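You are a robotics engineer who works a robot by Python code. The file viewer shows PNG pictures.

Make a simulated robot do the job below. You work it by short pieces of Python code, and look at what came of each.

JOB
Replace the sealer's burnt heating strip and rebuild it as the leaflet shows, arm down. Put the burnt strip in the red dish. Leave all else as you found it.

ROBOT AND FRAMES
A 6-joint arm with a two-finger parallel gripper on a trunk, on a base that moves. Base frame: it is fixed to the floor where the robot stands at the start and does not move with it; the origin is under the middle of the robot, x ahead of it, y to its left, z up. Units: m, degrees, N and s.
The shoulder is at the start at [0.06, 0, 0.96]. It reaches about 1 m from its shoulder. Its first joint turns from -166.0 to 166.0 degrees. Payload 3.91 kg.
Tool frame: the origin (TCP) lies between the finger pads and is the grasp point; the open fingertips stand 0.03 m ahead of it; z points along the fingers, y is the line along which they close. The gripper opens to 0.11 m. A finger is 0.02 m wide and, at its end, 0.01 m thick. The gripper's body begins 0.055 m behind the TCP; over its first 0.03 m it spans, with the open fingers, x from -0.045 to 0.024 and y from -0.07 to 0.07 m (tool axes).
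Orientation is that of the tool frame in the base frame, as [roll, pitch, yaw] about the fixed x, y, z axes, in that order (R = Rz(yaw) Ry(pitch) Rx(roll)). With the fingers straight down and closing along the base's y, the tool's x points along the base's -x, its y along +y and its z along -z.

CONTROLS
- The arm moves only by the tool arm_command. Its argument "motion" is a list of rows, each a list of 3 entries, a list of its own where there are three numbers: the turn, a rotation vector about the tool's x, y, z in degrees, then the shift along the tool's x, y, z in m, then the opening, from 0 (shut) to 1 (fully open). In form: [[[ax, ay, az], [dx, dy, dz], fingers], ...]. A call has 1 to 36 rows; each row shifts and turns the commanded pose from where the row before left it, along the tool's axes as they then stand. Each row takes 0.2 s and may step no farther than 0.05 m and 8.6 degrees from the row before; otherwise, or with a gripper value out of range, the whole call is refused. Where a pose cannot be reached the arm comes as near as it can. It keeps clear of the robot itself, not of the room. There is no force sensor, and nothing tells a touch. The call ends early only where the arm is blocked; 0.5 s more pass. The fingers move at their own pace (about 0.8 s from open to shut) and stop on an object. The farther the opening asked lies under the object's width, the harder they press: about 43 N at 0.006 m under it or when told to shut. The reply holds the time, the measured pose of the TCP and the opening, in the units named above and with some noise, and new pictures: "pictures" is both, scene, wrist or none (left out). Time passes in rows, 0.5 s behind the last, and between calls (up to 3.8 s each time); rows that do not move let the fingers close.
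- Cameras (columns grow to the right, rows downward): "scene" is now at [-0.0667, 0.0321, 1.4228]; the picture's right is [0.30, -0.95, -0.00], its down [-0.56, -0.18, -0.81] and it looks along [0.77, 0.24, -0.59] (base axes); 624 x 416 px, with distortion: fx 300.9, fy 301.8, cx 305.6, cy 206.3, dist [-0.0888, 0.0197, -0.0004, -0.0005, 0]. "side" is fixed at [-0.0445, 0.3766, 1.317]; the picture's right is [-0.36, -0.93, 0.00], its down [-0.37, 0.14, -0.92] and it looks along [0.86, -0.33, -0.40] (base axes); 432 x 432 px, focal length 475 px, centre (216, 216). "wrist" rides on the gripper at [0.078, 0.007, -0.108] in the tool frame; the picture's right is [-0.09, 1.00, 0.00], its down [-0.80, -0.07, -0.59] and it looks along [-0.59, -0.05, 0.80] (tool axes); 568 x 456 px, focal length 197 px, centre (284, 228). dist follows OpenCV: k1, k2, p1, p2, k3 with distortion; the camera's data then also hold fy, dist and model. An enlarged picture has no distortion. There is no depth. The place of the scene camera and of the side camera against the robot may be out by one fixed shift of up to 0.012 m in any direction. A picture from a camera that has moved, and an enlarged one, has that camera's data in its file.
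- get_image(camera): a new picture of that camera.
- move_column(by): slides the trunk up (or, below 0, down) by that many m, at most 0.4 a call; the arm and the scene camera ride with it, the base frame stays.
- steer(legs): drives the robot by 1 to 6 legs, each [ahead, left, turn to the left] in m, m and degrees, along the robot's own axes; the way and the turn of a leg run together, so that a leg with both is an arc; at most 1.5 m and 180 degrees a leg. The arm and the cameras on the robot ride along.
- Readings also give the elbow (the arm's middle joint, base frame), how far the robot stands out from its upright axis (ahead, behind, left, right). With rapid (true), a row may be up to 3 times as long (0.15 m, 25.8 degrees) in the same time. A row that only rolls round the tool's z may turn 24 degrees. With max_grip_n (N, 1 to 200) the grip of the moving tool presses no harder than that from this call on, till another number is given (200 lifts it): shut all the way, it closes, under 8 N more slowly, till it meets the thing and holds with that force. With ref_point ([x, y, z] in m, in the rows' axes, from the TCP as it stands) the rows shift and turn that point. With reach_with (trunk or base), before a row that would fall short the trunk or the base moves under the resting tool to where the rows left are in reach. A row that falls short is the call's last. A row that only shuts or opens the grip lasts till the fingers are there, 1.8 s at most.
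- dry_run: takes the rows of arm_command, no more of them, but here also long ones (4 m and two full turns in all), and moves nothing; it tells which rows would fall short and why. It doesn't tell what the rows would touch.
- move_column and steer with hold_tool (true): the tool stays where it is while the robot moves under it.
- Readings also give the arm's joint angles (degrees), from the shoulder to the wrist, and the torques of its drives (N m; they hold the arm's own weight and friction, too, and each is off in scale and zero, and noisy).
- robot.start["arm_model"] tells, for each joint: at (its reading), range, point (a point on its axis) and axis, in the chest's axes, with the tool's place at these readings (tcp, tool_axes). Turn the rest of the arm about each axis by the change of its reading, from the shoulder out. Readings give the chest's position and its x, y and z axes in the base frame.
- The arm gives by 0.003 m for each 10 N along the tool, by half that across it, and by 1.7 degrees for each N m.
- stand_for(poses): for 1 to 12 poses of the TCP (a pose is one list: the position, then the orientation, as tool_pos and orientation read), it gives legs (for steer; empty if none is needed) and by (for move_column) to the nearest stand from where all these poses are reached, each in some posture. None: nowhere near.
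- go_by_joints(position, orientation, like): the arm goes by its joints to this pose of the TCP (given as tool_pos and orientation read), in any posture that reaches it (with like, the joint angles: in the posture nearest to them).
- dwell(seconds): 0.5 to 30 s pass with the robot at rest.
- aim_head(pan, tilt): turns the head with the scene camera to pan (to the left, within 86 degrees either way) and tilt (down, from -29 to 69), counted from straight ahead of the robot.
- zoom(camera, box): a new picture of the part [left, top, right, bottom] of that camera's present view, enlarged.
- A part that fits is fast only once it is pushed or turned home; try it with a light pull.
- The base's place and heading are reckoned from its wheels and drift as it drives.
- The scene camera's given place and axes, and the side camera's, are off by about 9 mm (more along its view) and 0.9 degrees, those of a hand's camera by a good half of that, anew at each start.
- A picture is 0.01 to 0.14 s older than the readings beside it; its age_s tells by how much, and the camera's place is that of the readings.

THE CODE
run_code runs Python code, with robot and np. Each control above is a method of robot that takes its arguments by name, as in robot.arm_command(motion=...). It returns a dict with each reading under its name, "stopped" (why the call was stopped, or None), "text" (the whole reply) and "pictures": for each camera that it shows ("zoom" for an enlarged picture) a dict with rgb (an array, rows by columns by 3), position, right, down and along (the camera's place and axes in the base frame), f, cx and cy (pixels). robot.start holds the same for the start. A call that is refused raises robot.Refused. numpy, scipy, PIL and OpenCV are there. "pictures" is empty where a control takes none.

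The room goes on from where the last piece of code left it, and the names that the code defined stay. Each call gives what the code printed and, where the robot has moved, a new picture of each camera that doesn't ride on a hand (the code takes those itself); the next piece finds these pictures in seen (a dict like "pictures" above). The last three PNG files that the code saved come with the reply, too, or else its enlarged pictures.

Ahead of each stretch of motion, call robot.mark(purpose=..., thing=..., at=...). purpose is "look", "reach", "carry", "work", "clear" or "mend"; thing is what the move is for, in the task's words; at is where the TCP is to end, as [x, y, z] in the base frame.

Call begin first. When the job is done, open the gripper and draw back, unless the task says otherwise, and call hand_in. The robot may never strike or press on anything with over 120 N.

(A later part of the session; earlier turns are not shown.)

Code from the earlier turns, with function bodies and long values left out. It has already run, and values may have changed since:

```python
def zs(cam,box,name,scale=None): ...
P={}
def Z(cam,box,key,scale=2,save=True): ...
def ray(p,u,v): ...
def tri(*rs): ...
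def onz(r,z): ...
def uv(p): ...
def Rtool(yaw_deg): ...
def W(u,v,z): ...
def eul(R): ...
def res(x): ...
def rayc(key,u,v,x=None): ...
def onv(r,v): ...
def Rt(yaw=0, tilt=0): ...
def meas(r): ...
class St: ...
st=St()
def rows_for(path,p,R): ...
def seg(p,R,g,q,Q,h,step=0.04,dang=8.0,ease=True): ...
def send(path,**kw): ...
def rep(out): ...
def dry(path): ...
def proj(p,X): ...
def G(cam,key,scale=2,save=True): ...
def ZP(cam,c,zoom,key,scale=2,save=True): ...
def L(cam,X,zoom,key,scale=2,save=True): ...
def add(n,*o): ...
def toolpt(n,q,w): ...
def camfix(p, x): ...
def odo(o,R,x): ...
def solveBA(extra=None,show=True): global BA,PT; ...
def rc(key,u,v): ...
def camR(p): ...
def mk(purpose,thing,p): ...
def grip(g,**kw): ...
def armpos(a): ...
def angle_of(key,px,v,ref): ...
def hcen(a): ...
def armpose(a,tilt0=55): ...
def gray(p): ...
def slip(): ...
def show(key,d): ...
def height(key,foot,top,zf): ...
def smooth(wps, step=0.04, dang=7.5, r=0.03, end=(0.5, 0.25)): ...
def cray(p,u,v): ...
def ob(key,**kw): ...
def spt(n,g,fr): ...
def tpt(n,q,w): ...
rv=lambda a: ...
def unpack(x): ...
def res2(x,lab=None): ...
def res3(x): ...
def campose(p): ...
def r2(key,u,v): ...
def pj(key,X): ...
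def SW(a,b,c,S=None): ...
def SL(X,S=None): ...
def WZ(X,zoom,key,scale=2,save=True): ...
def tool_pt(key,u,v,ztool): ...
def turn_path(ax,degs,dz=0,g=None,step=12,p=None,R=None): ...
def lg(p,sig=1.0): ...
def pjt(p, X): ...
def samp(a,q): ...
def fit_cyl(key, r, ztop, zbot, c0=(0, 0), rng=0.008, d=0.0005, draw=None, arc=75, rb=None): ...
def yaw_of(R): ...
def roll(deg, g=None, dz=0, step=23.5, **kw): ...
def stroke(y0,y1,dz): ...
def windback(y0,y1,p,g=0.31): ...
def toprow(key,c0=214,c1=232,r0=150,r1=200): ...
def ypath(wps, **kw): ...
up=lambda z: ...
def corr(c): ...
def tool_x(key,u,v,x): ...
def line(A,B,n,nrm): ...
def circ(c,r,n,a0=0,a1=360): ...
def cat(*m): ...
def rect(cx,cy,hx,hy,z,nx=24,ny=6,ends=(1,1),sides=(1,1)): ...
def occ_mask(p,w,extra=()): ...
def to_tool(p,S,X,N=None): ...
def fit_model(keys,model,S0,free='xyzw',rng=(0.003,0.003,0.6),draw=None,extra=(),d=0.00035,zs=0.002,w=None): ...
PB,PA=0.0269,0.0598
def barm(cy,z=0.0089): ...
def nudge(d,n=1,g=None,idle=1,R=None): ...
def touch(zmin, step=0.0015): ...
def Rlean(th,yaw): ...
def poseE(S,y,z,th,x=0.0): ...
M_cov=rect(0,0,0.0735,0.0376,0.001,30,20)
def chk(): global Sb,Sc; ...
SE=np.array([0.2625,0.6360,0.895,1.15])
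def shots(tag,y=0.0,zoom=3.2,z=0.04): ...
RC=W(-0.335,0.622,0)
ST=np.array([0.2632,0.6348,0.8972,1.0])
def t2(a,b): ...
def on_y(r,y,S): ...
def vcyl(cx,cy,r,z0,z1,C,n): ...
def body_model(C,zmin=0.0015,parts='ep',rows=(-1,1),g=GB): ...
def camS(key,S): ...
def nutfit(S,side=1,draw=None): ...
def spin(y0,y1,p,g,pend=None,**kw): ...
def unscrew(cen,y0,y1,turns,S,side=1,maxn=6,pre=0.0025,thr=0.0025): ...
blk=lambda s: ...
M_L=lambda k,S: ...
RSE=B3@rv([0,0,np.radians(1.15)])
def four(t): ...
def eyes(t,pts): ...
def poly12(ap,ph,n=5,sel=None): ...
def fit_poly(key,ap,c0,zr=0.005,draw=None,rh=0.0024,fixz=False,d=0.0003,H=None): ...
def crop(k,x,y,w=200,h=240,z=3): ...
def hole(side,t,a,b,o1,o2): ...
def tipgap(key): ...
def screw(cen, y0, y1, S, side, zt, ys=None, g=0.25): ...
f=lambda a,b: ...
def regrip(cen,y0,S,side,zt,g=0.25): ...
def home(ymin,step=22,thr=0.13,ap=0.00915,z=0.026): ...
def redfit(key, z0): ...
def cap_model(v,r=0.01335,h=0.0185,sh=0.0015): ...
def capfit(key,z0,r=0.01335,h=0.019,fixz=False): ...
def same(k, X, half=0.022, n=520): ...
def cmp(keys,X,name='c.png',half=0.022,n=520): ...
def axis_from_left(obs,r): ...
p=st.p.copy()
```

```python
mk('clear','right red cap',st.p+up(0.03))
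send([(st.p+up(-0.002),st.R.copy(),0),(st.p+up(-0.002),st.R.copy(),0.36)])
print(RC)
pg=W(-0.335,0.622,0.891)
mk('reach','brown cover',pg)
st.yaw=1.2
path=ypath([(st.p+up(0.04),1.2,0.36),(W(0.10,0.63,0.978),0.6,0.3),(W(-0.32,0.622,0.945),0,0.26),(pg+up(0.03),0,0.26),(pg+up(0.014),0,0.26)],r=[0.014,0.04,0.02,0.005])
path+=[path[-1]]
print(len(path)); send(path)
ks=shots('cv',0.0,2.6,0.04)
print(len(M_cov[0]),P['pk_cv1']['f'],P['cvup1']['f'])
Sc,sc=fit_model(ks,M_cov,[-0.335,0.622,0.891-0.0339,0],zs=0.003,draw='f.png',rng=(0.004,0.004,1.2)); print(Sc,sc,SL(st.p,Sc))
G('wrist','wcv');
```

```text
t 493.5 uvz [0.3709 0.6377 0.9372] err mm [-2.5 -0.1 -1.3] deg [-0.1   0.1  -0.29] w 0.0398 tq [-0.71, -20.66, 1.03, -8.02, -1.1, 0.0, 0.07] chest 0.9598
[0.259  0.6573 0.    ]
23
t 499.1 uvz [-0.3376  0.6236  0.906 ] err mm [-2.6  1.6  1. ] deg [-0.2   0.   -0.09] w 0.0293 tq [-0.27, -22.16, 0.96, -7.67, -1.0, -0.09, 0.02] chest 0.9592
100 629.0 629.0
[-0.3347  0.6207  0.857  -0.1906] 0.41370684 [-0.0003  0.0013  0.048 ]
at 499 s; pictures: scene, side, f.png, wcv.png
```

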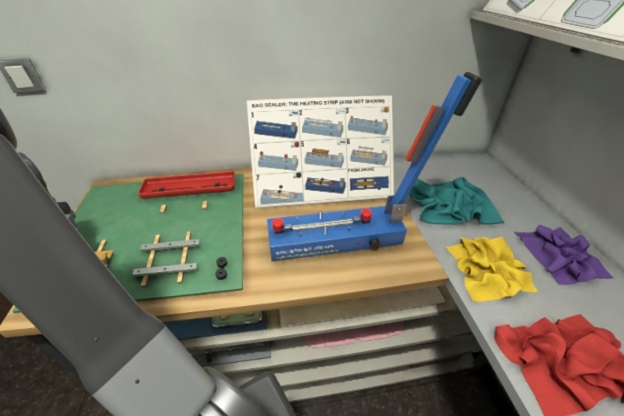

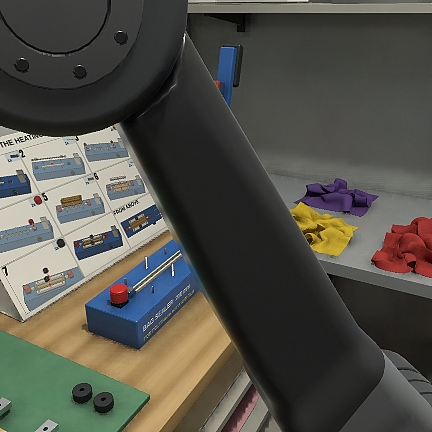

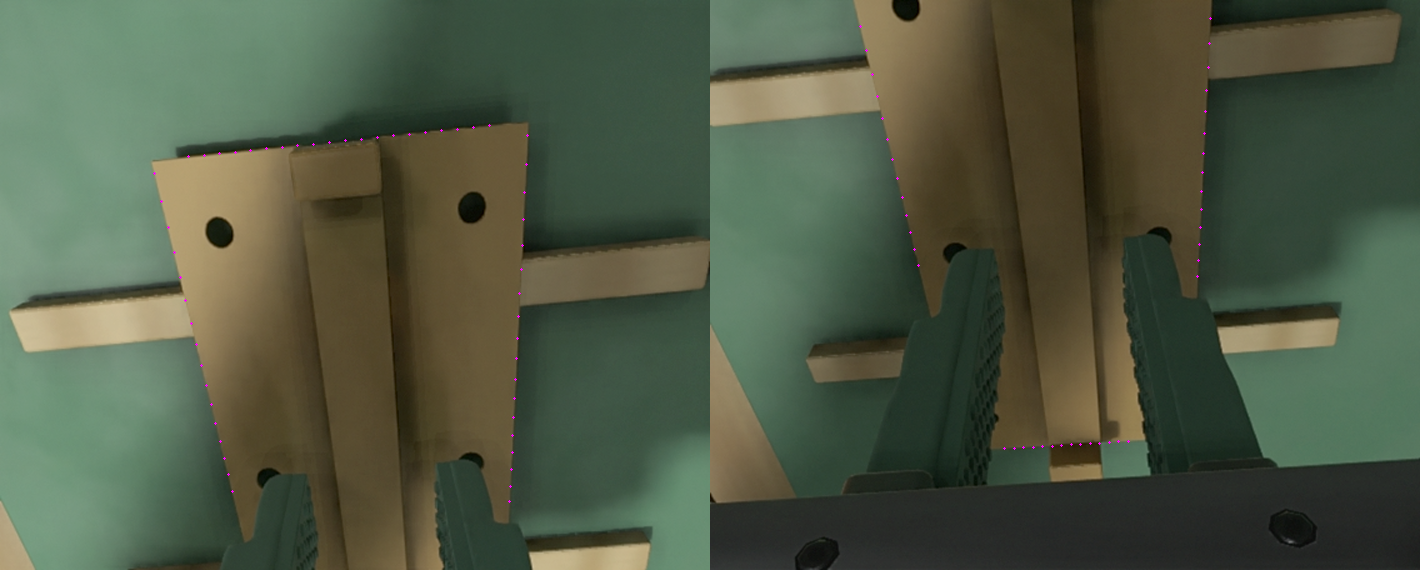

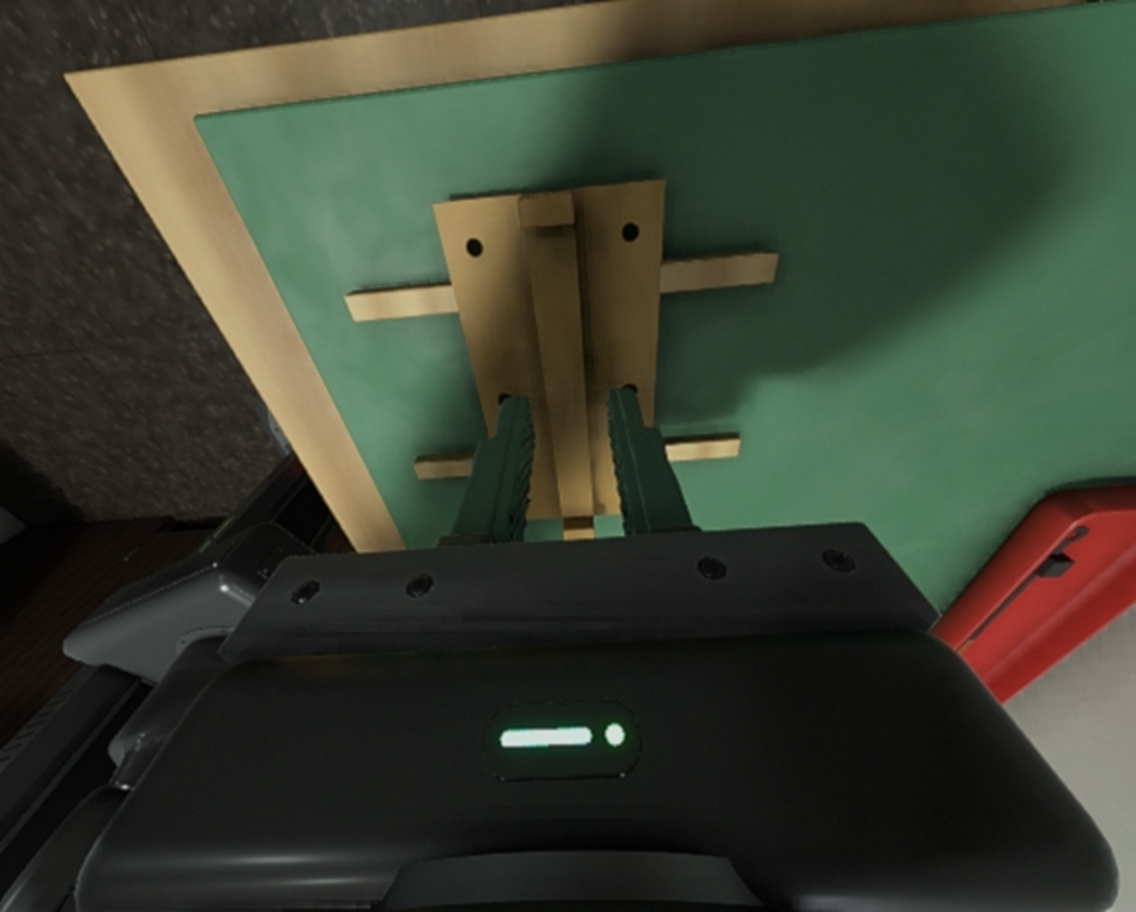

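```python
pg=SW(0.02,0,0.0339,Sc); yc=-0.2
mk('reach','brown cover',pg)
p0=st.p.copy()
send([(p0+(pg-p0)*np.array([0.4,0.4,0.1]),Rt(yc),0.26),(p0+(pg-p0)*np.array([0.85,0.85,0.4]),Rt(yc),0.26),(p0+(pg-p0)*np.array([1,1,0.8]),Rt(yc),0.26),(pg,Rt(yc),0.26),(pg,Rt(yc),0.26)])
ks=shots('cw',0.0,2.6,0.034)
Sc2,sc=fit_model(ks,M_cov,Sc,zs=0.003,rng=(0.002,0.002,0.6)); q=SL(st.p,Sc2); print(Sc2,sc,q)
if abs(q[1])<0.0012 and abs(q[2]-0.0339)<0.0013:
    grip(0,max_grip_n=20)
    ks=shots('cx',0.0,2.6,0.034)
    Sc3,sc=fit_model(ks,M_cov,Sc2,zs=0.003,rng=(0.002,0.002,0.6),draw='f.png'); q=SL(st.p,Sc3); print(Sc3,sc,q)
```

```text
t 500.4 uvz [-0.3171  0.6215  0.8909] err mm [-2.4  0.9 -0. ] deg [-0.2   0.    0.11] w 0.0293 tq [-0.69, -21.84, 1.01, -7.31, -1.0, -0.1, 0.06] chest 0.9592
[-0.3364  0.6211  0.8575 -0.3887] 0.40463695 [ 0.0218 -0.0004  0.0334]
t 501.5 uvz [-0.317   0.6218  0.8909] err mm [-2.3  1.1 -0. ] deg [-0.2  -0.2   0.11] w 0.0159 tq [0.18, -21.17, 1.01, -7.4, -0.9, -0.07, 0.0] chest 0.9592
[-0.3368  0.6207  0.8577 -0.4648] 0.4093188 [0.0222 0.0001 0.0332]
at 502 s; pictures: scene, side, f.png
```

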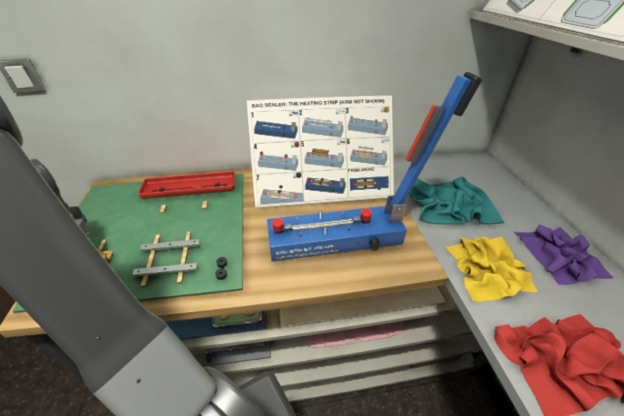

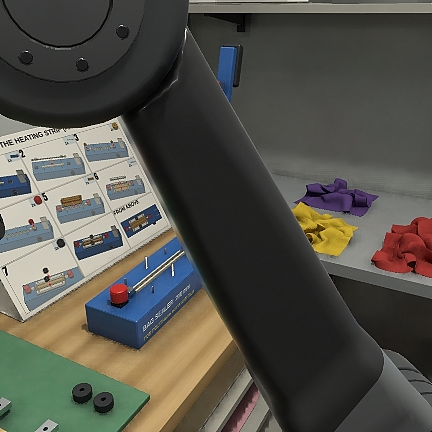

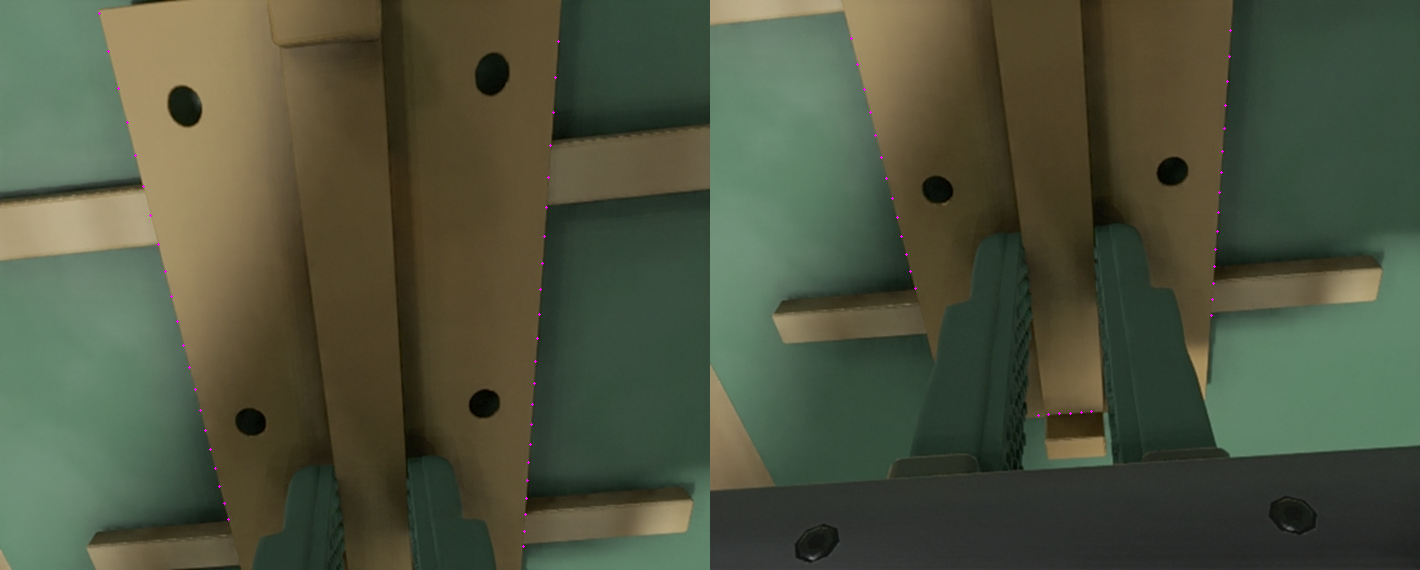

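```python
print(M_cov[0][:,2].min(),M_cov[0][:,2].max())
M_ch=cat(M_cov,*[circ((x,y,0.001),0.0033,16) for x in (-PA,0,PA) for y in (-PB,PB)])
Sc3,sc=fit_model(ks,M_ch,Sc3,zs=0.003,rng=(0.003,0.002,0.6),draw='f0.png'); qc=SL(st.p,Sc3); dyc=Sc3[3]-yc; print(Sc3,sc,qc,dyc)
pc=SW(qc[0],qc[1],qc[2],SE+np.array([0.0005,0,0.0007,0])); yw=1.15-dyc
mk('carry','brown cover',pc)
st.yaw=yc
path=ypath([(st.p+up(0.06),yc,0),(W(0.0,0.628,0.98),0.6,0),(pc+up(0.05)+W(-0.012,0,0),yw,0),(pc+up(0.038),yw,0),(pc+up(0.028),yw,0)],r=[0.04,0.04,0.012,0.004])
path+=[path[-1]]
print(len(path)); print(np.array([uv(a[0]) for a in path]).round(3)[::2]); send(path)
ks=shots('cy',0.0,2.6,0.034)
Sc4,sc=fit_model(ks,M_ch,np.r_[uv(st.p-st.R@np.array([-qc[0],qc[1],-qc[2]])),yw+dyc],zs=0.003,rng=(0.002,0.002,0.6),draw='f.png'); print(Sc4,sc,SL(st.p,Sc4),Sc4[3]-yw)
L('side',SW(-0.02,0,0.02),5,'sdC1');L('scene',SW(0,0,0.02),6,'scC1');
```

```text
0.001 0.001
[-0.3352  0.6207  0.8571 -0.4942] 0.47770113 [0.0205 0.0001 0.0338] -0.2941642941586809
21
[[-0.315  0.621  0.902]
 [-0.294  0.621  0.95 ]
 [-0.218  0.623  0.96 ]
 [-0.142  0.625  0.967]
 [-0.066  0.626  0.974]
 [ 0.01   0.628  0.979]
 [ 0.087  0.631  0.98 ]
 [ 0.163  0.633  0.98 ]
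 [ 0.24   0.636  0.98 ]
 [ 0.283  0.637  0.967]
 [ 0.284  0.637  0.958]]
t 506.7 uvz [0.2823 0.639  0.9559] err mm [-1.2  2.5 -1.6] deg [-0.    0.1   0.07] w 0.016 tq [-0.85, -17.85, 0.91, -7.78, -0.95, -0.08, 0.07] chest 0.9609
[0.2629 0.6361 0.9241 1.1026] 0.4677434 [0.0206 0.0001 0.0334] -0.3415519974602017
at 507 s; pictures: scene, side, f.png, sdC1.png, scC1.png
```

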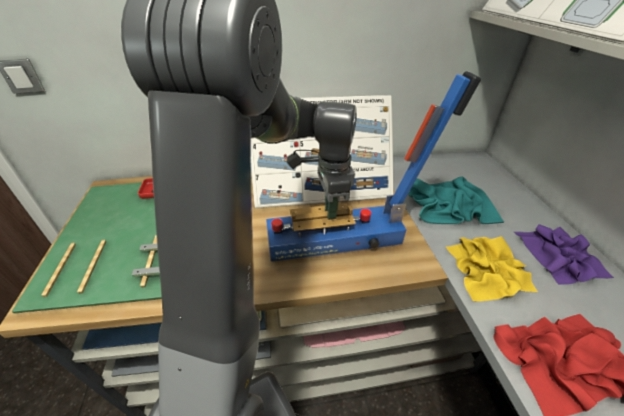

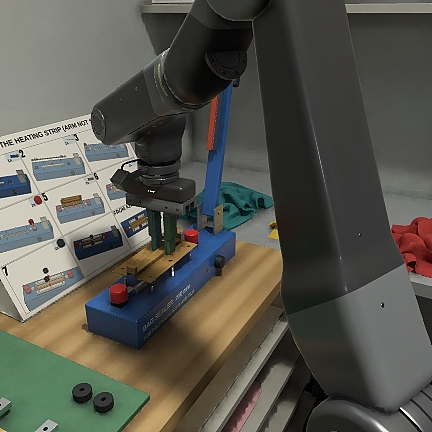

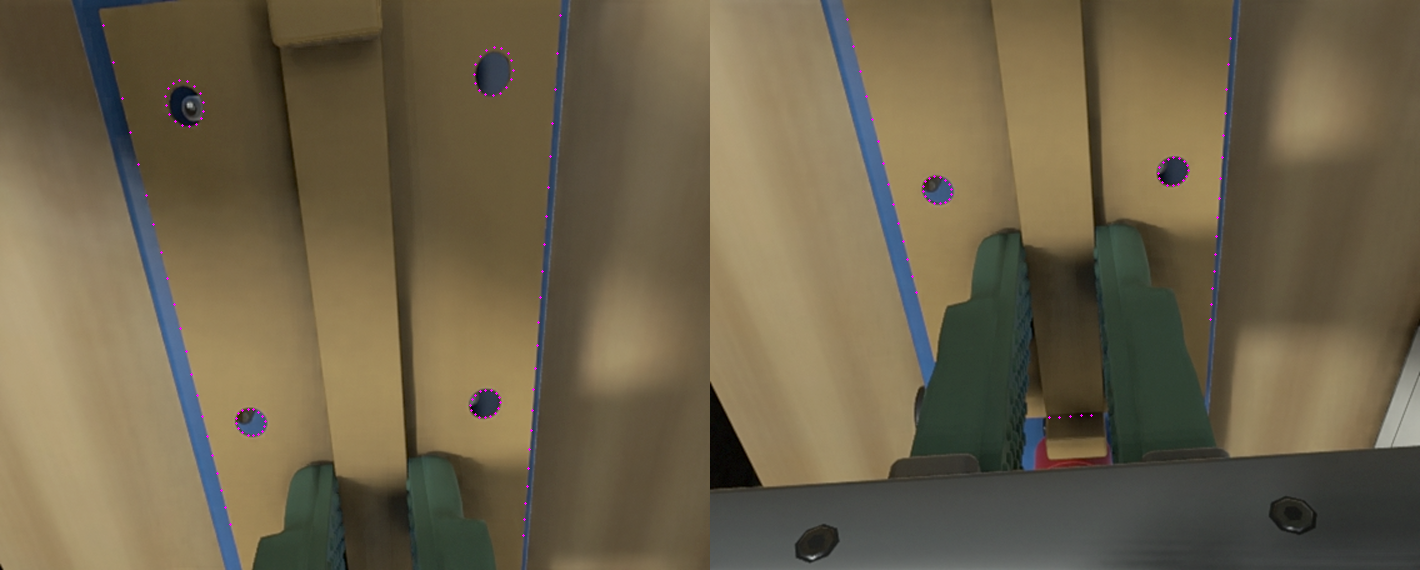

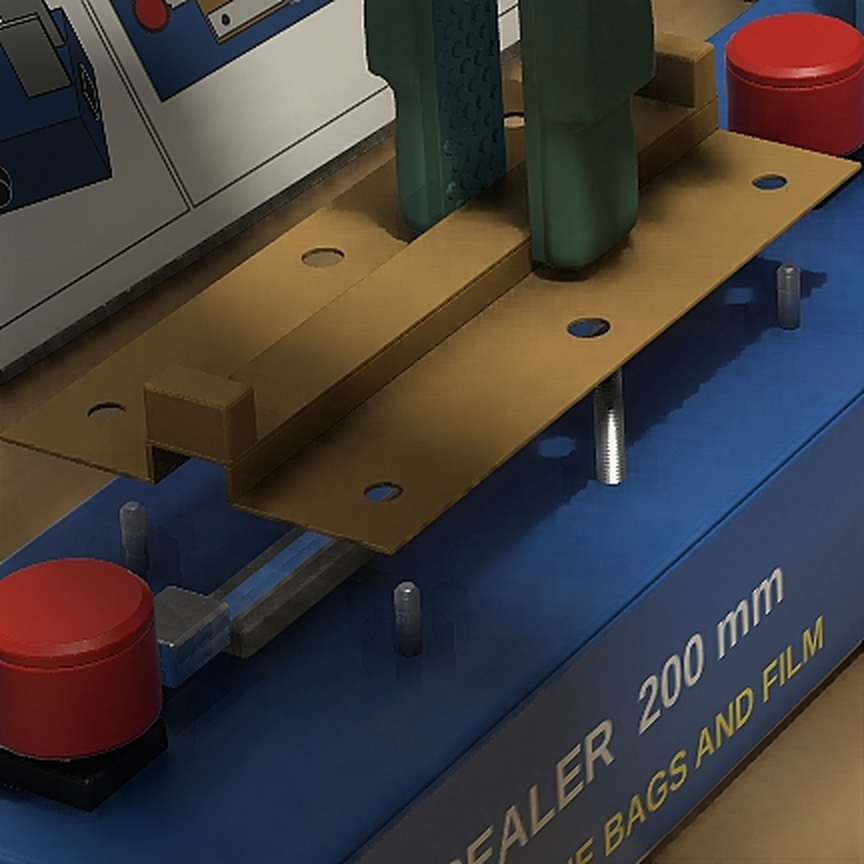

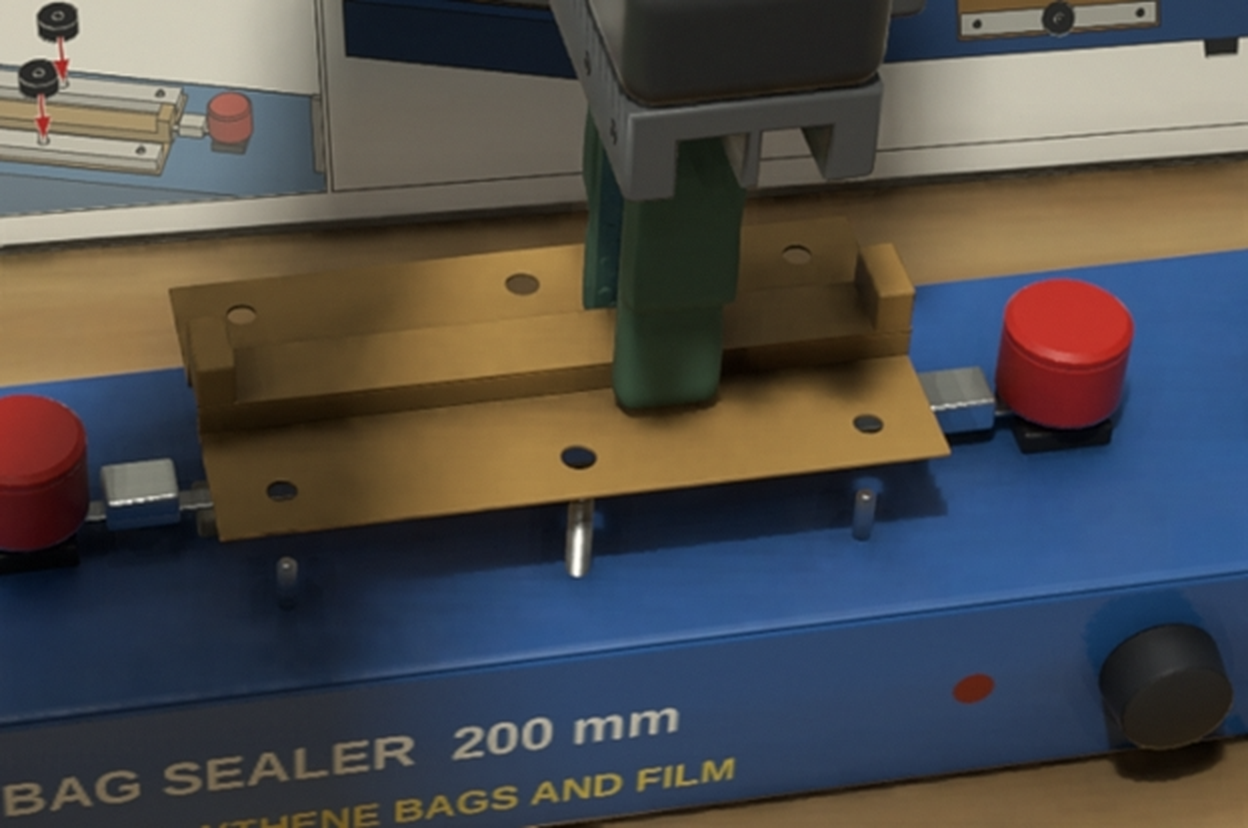

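```python
T=lambda a,b,t='C1':t2(('sd'+t,*a),('sc'+t,*b))
for n,a,b in (('hFL',(383,491),(282,490)),('hFC',(588,327),(578,457)),('hFR',(769,182),(868,424)),('hBL',(106,411),(241,314)),('hBC',(322,257),(522,284)),('pFL',(407,588),(287,562)),('pFR',(788,268),(866,494.5)),('sF',(610,479),(576,571))):
    x,e=T(a,b); print(n,(x*1000).round(2),e)
```

```text
hFL [-60.19 -24.12  28.57] [0.0, 0.0]
hFC [ -0.61 -23.98  28.3 ] [0.0, 0.0]
hFR [ 59.28 -23.54  27.86] [0.0, 0.0]
hBL [-60.43  29.5   28.84] [0.0, 0.0]
hBC [-0.65 29.86 28.41] [0.0, 0.0]
pFL [-59.77 -27.14  11.56] [0.0001, 0.0001]
pFR [ 59.62 -26.76  11.29] [0.0, 0.0]
sF [ -0.33 -26.91  -0.42] [0.0002, 0.0002]
at 507 s; pictures: none, as the robot has not moved
```

```python
yw-=0.08
p=st.p+RSE@np.array([0.0003,-0.0028,-0.0022])
send([(st.p+(p-st.p)*0.6,Rt(yw),0),(p,Rt(yw),0),(p,Rt(yw),0)])
WZ(st.p+st.R@np.array([0.035,0,0.033]),3.5,'cz1');
L('side',SW(-0.02,0,0.02),5,'sdC2');L('scene',SW(0,0,0.02),6,'scC2');
```

```text
t 507.5 uvz [0.2819 0.6348 0.9536] err mm [-1.9  1.1 -1.7] deg [-0.1   0.1   0.15] w 0.016 tq [-0.3, -18.86, 1.02, -7.87, -1.07, -0.09, 0.02] chest 0.9609
at 507 s; pictures: scene, side, cz1.png, sdC2.png, scC2.png
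```

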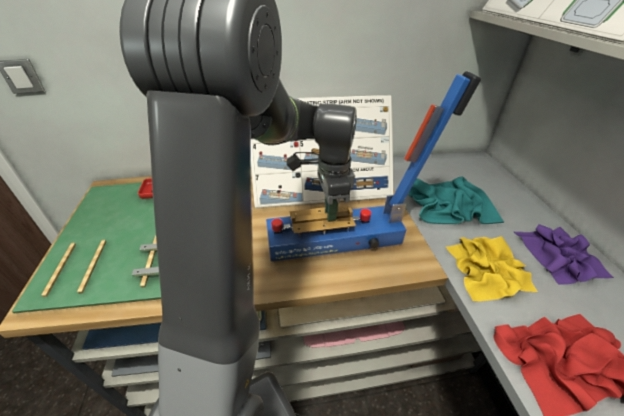

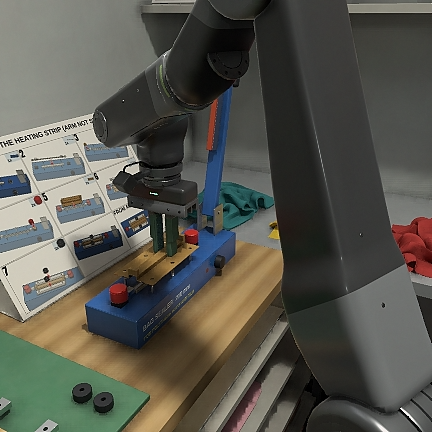

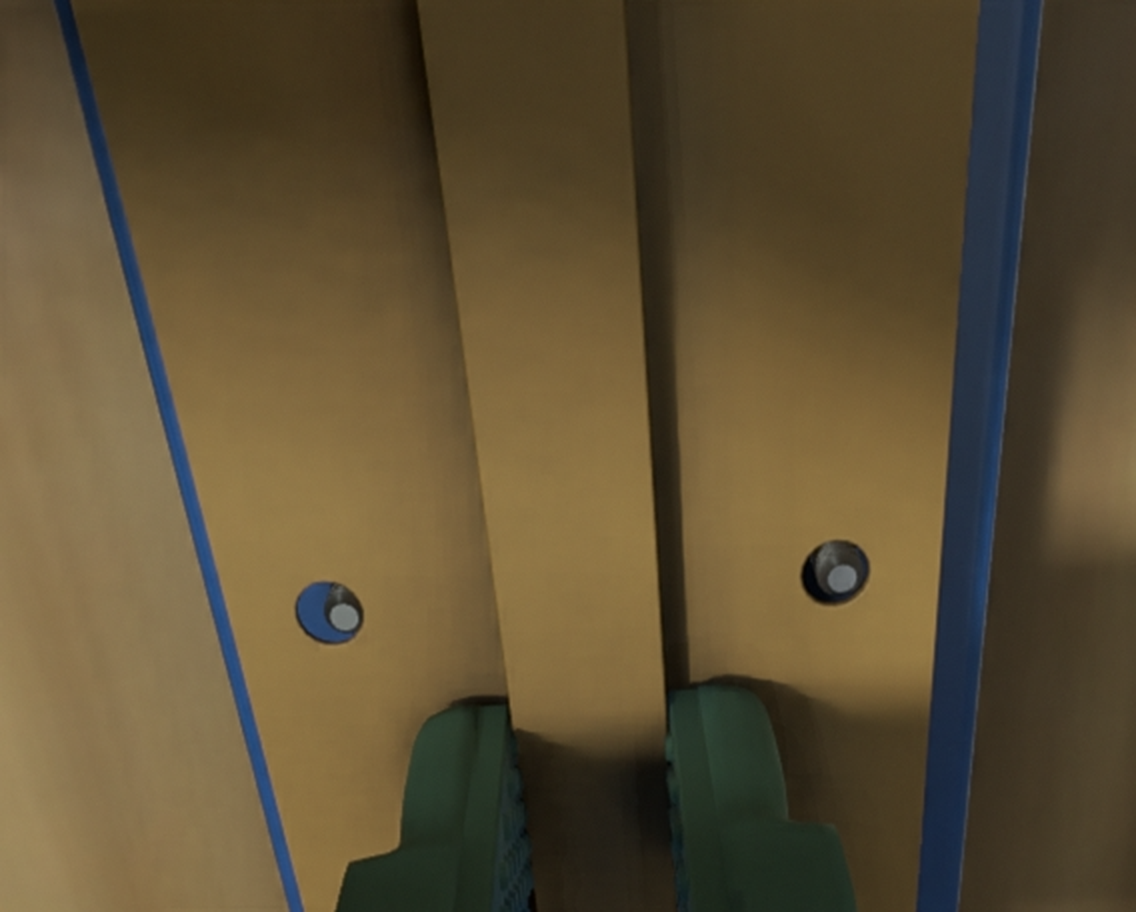

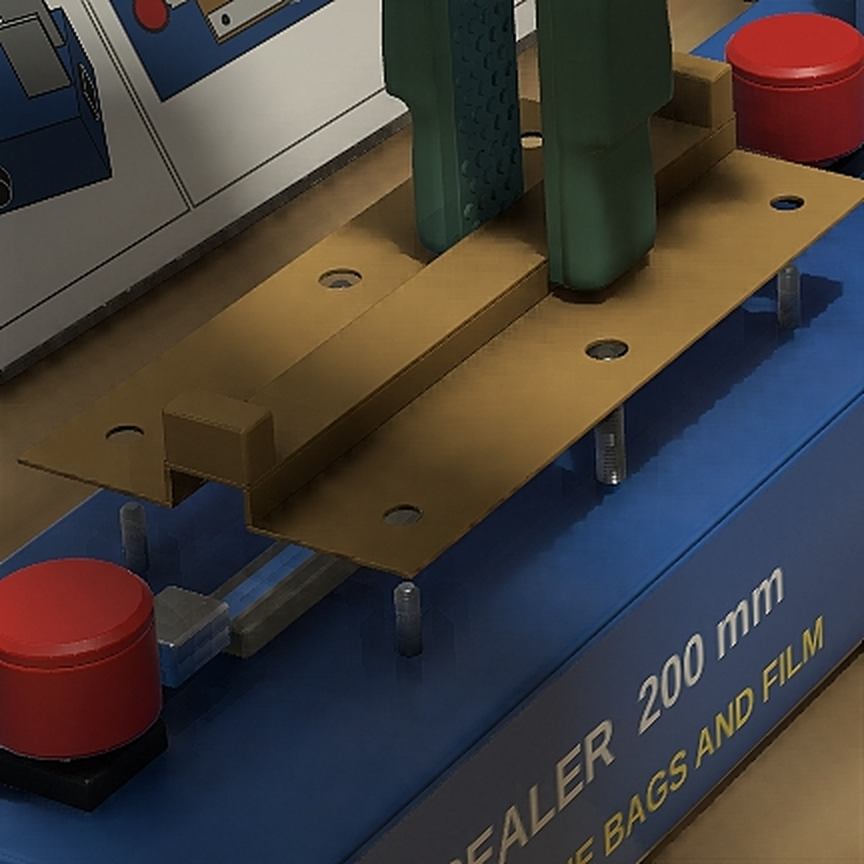

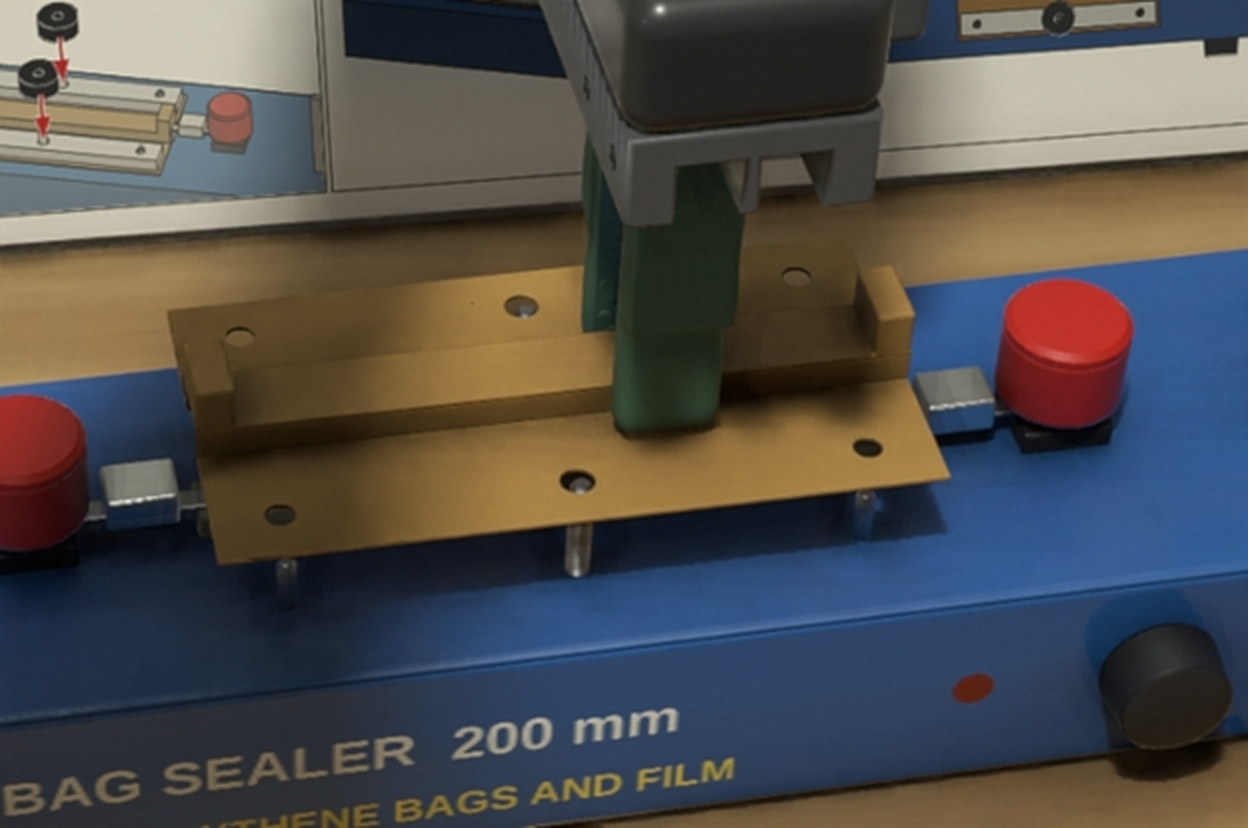

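```python
for n,a,b in (('hFL',(402,515),(279,514)),('hFC',(606,349),(577,481)),('hFR',(787,203),(867,448)),('hBC',(340,279),(521,306))):
    x,e=T(a,b,'C2'); print(n,(x*1000).round(2),e)
p=st.p+RSE@np.array([0.0007,0.0008,0])
send([(p+up(z),st.R,0) for z in (0,-0.001,-0.003,-0.006,-0.009,-0.011,-0.011)])
WZ(st.p+st.R@np.array([0.05,0,0.033]),2.6,'cz2');
L('side',SW(-0.02,0,0.02),5,'sdC3');L('scene',SW(0,0,0.02),6,'scC3');
```

```text
hFL [-61.46 -28.35  26.15] [0.0001, 0.0001]
hFC [ -1.58 -28.    25.64] [0.0, 0.0]
hFR [ 58.11 -27.8   25.29] [0.0, 0.0]
hBC [-1.62 25.73 25.76] [0.0002, 0.0002]
t 509.0 uvz [0.282  0.6345 0.9428] err mm [-2.5 -0.1 -1.5] deg [-0.1   0.1  -0.05] w 0.016 tq [-0.17, -18.27, 1.07, -7.77, -1.14, 0.18, -0.01] chest 0.9609
at 509 s; pictures: scene, side, cz2.png, sdC3.png, scC3.png
```

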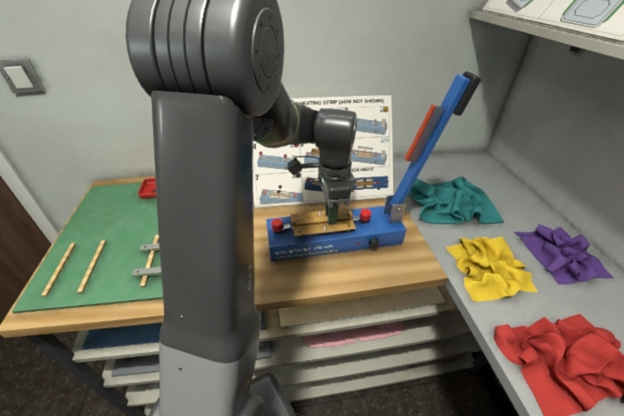

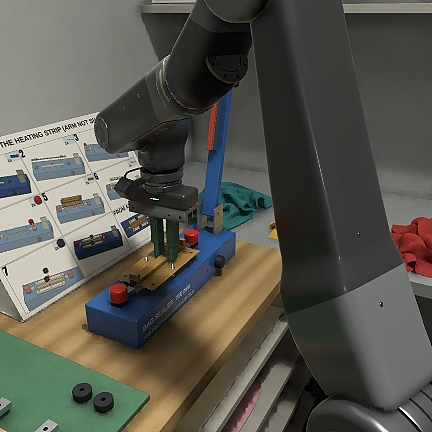

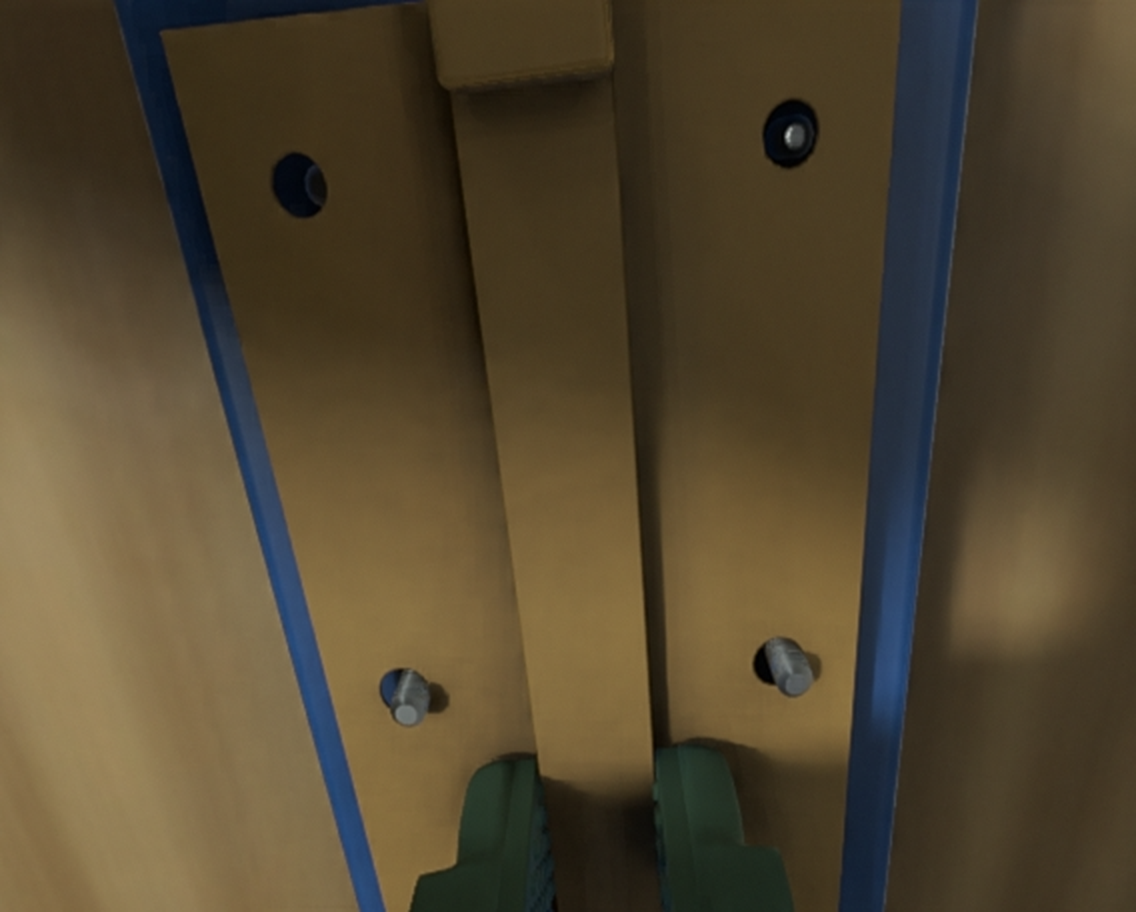

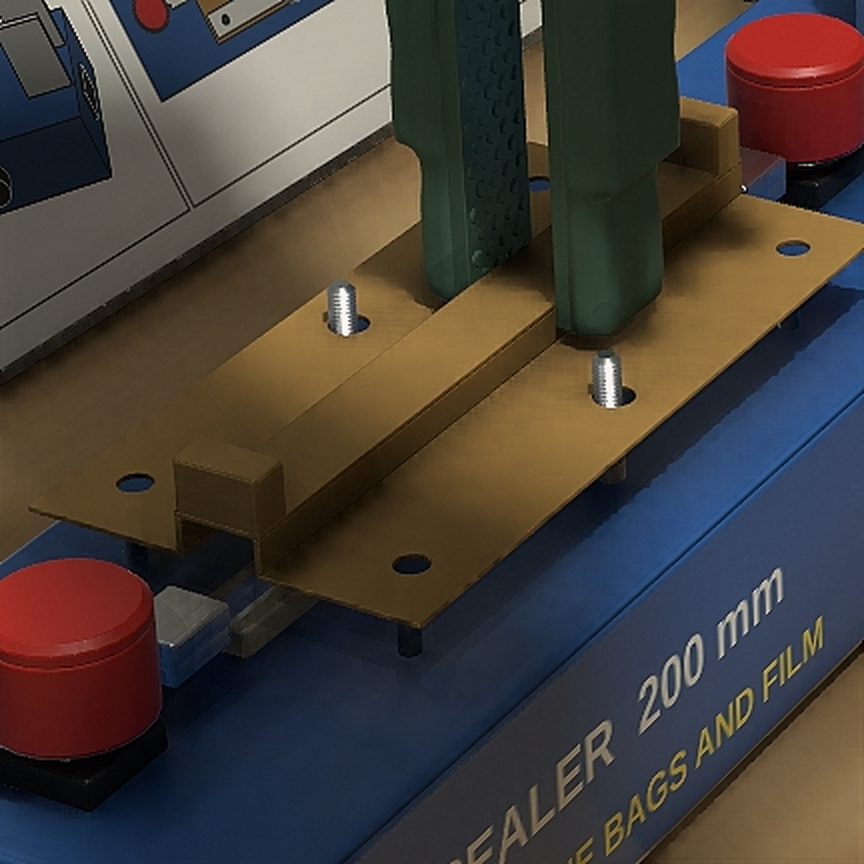

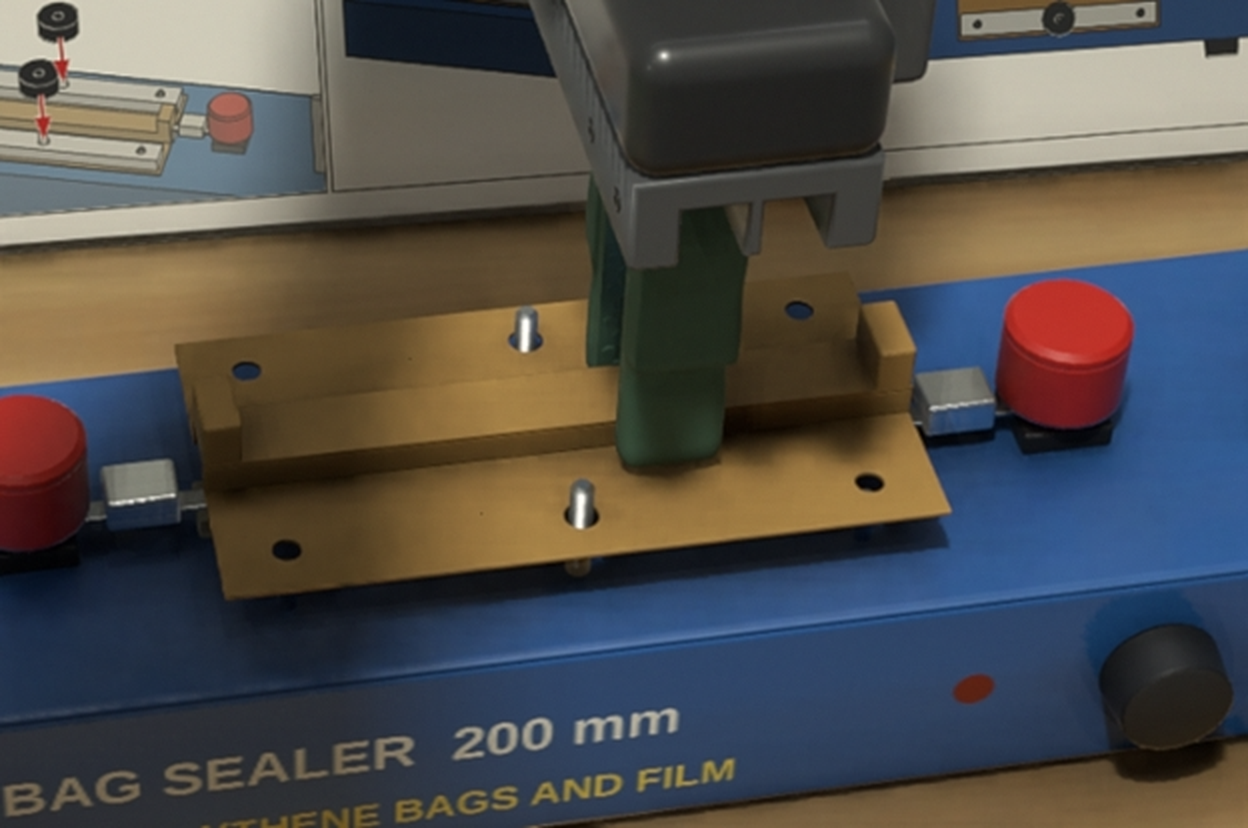

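```python
H=[]
for n,a,b in (('hFL',(412,564),(286,550)),('hFR',(793,247),(869,482)),('hBL',(135,482),(246,371))):
    x,e=T(a,b,'C3'); H.append(x); print(n,(x*1000).round(2),e)
dF=H[0]-np.array([-0.05977,-0.02714,0]); dR_=H[1]-np.array([0.05962,-0.02676,0]); print(dF,dR_)
d=-(dF*0.35+dR_*0.65); yw-=np.degrees((dR_[1]-dF[1])/0.1196)*0.7; print(d,yw)
p=st.p+RSE@np.array([d[0]*0.8,d[1]*0.8,0])
send([(p+up(z),Rt(yw),0) for z in (0,-0.001,-0.0025,-0.0045,-0.007,-0.008,-0.008)])
WZ(st.p+st.R@np.array([0.05,0,0.033]),2.6,'cz3');
L('scene',SW(0,0,0.02),6,'scC4');
```

```text
hFL [-60.2  -28.77  16.61] [0.0, 0.0]
hFR [ 59.42 -28.01  15.94] [0.0, 0.0]
hBL [-60.18  25.12  16.75] [0.0, 0.0]
[-0.0004 -0.0016  0.0166] [-0.0002 -0.0013  0.0159]
[ 0.0003  0.0014 -0.0162] 1.2377913154977527
t 510.5 uvz [0.2811 0.6359 0.9355] err mm [-3.6  0.2 -0.8] deg [-0.2  -0.   -0.13] w 0.016 tq [-0.08, -18.75, 1.0, -6.78, -0.93, 0.7, 0.08] chest 0.9609
at 511 s; pictures: scene, side, cz3.png, scC4.png
```

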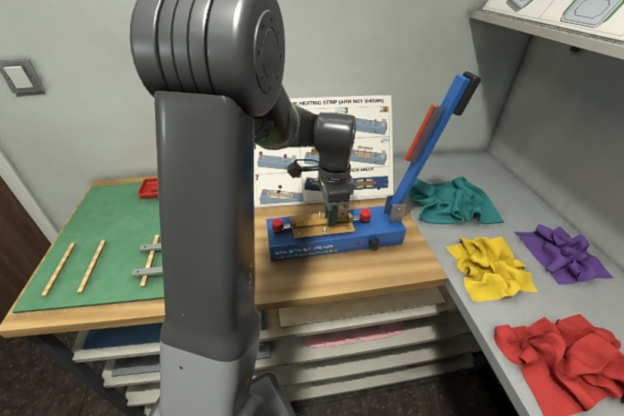

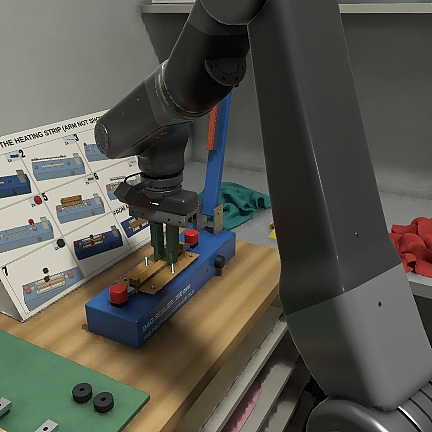

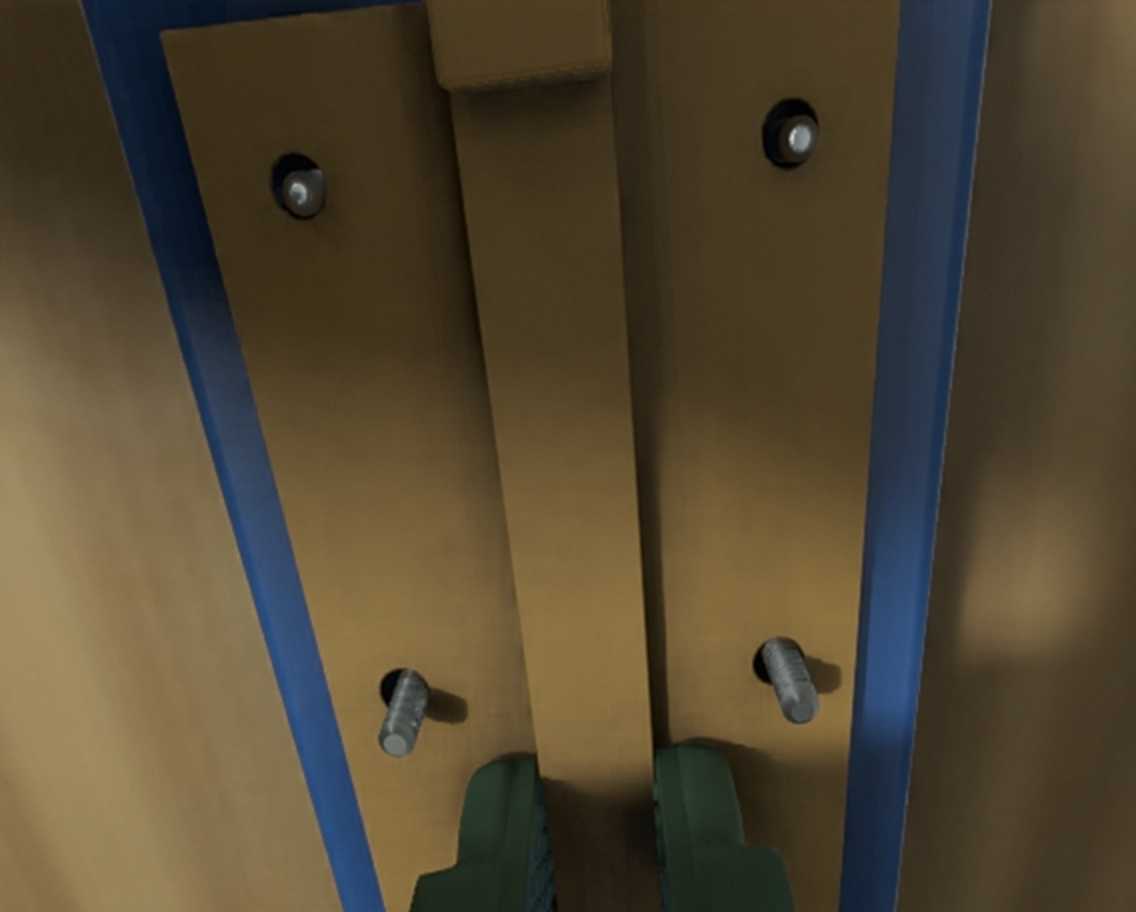

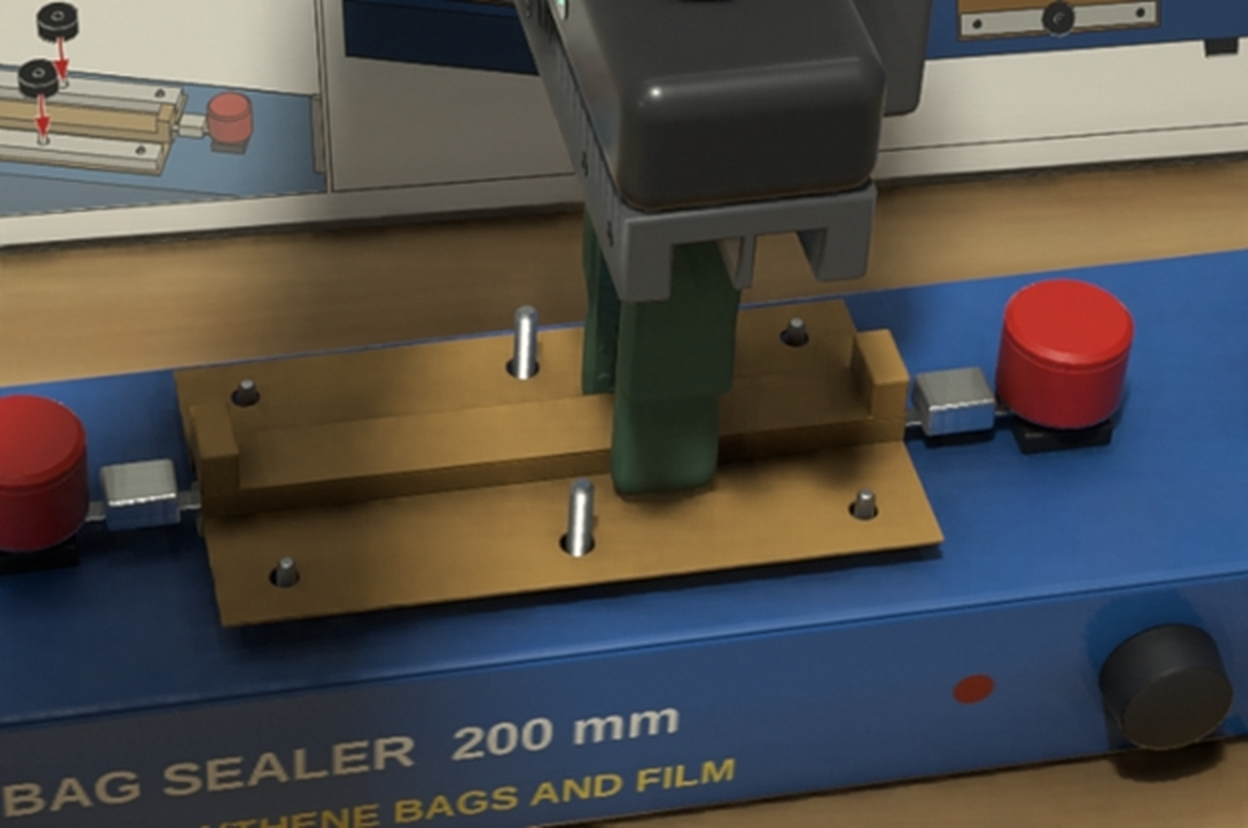

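```python
p=st.p+RSE@np.array([0.0005,0.0006,0])
send([(p+up(z),st.R,0) for z in (-0.002,-0.005,-0.0075,-0.009,-0.009)])
WZ(st.p+st.R@np.array([0.05,0,0.033]),2.6,'cz4');
L('side',SW(-0.02,0,0.02),5,'sdC5');L('scene',SW(0,0,0.02),6,'scC5');
```

```text
t 511.6 uvz [0.2829 0.6374 0.9291] err mm [-2.3  1.1  1.8] deg [-0.2   0.1  -0.23] w 0.016 tq [-0.04, -16.51, 0.99, -7.29, -1.26, -0.56, 0.1] chest 0.961
at 512 s; pictures: scene, side, cz4.png, sdC5.png, scC5.png
```

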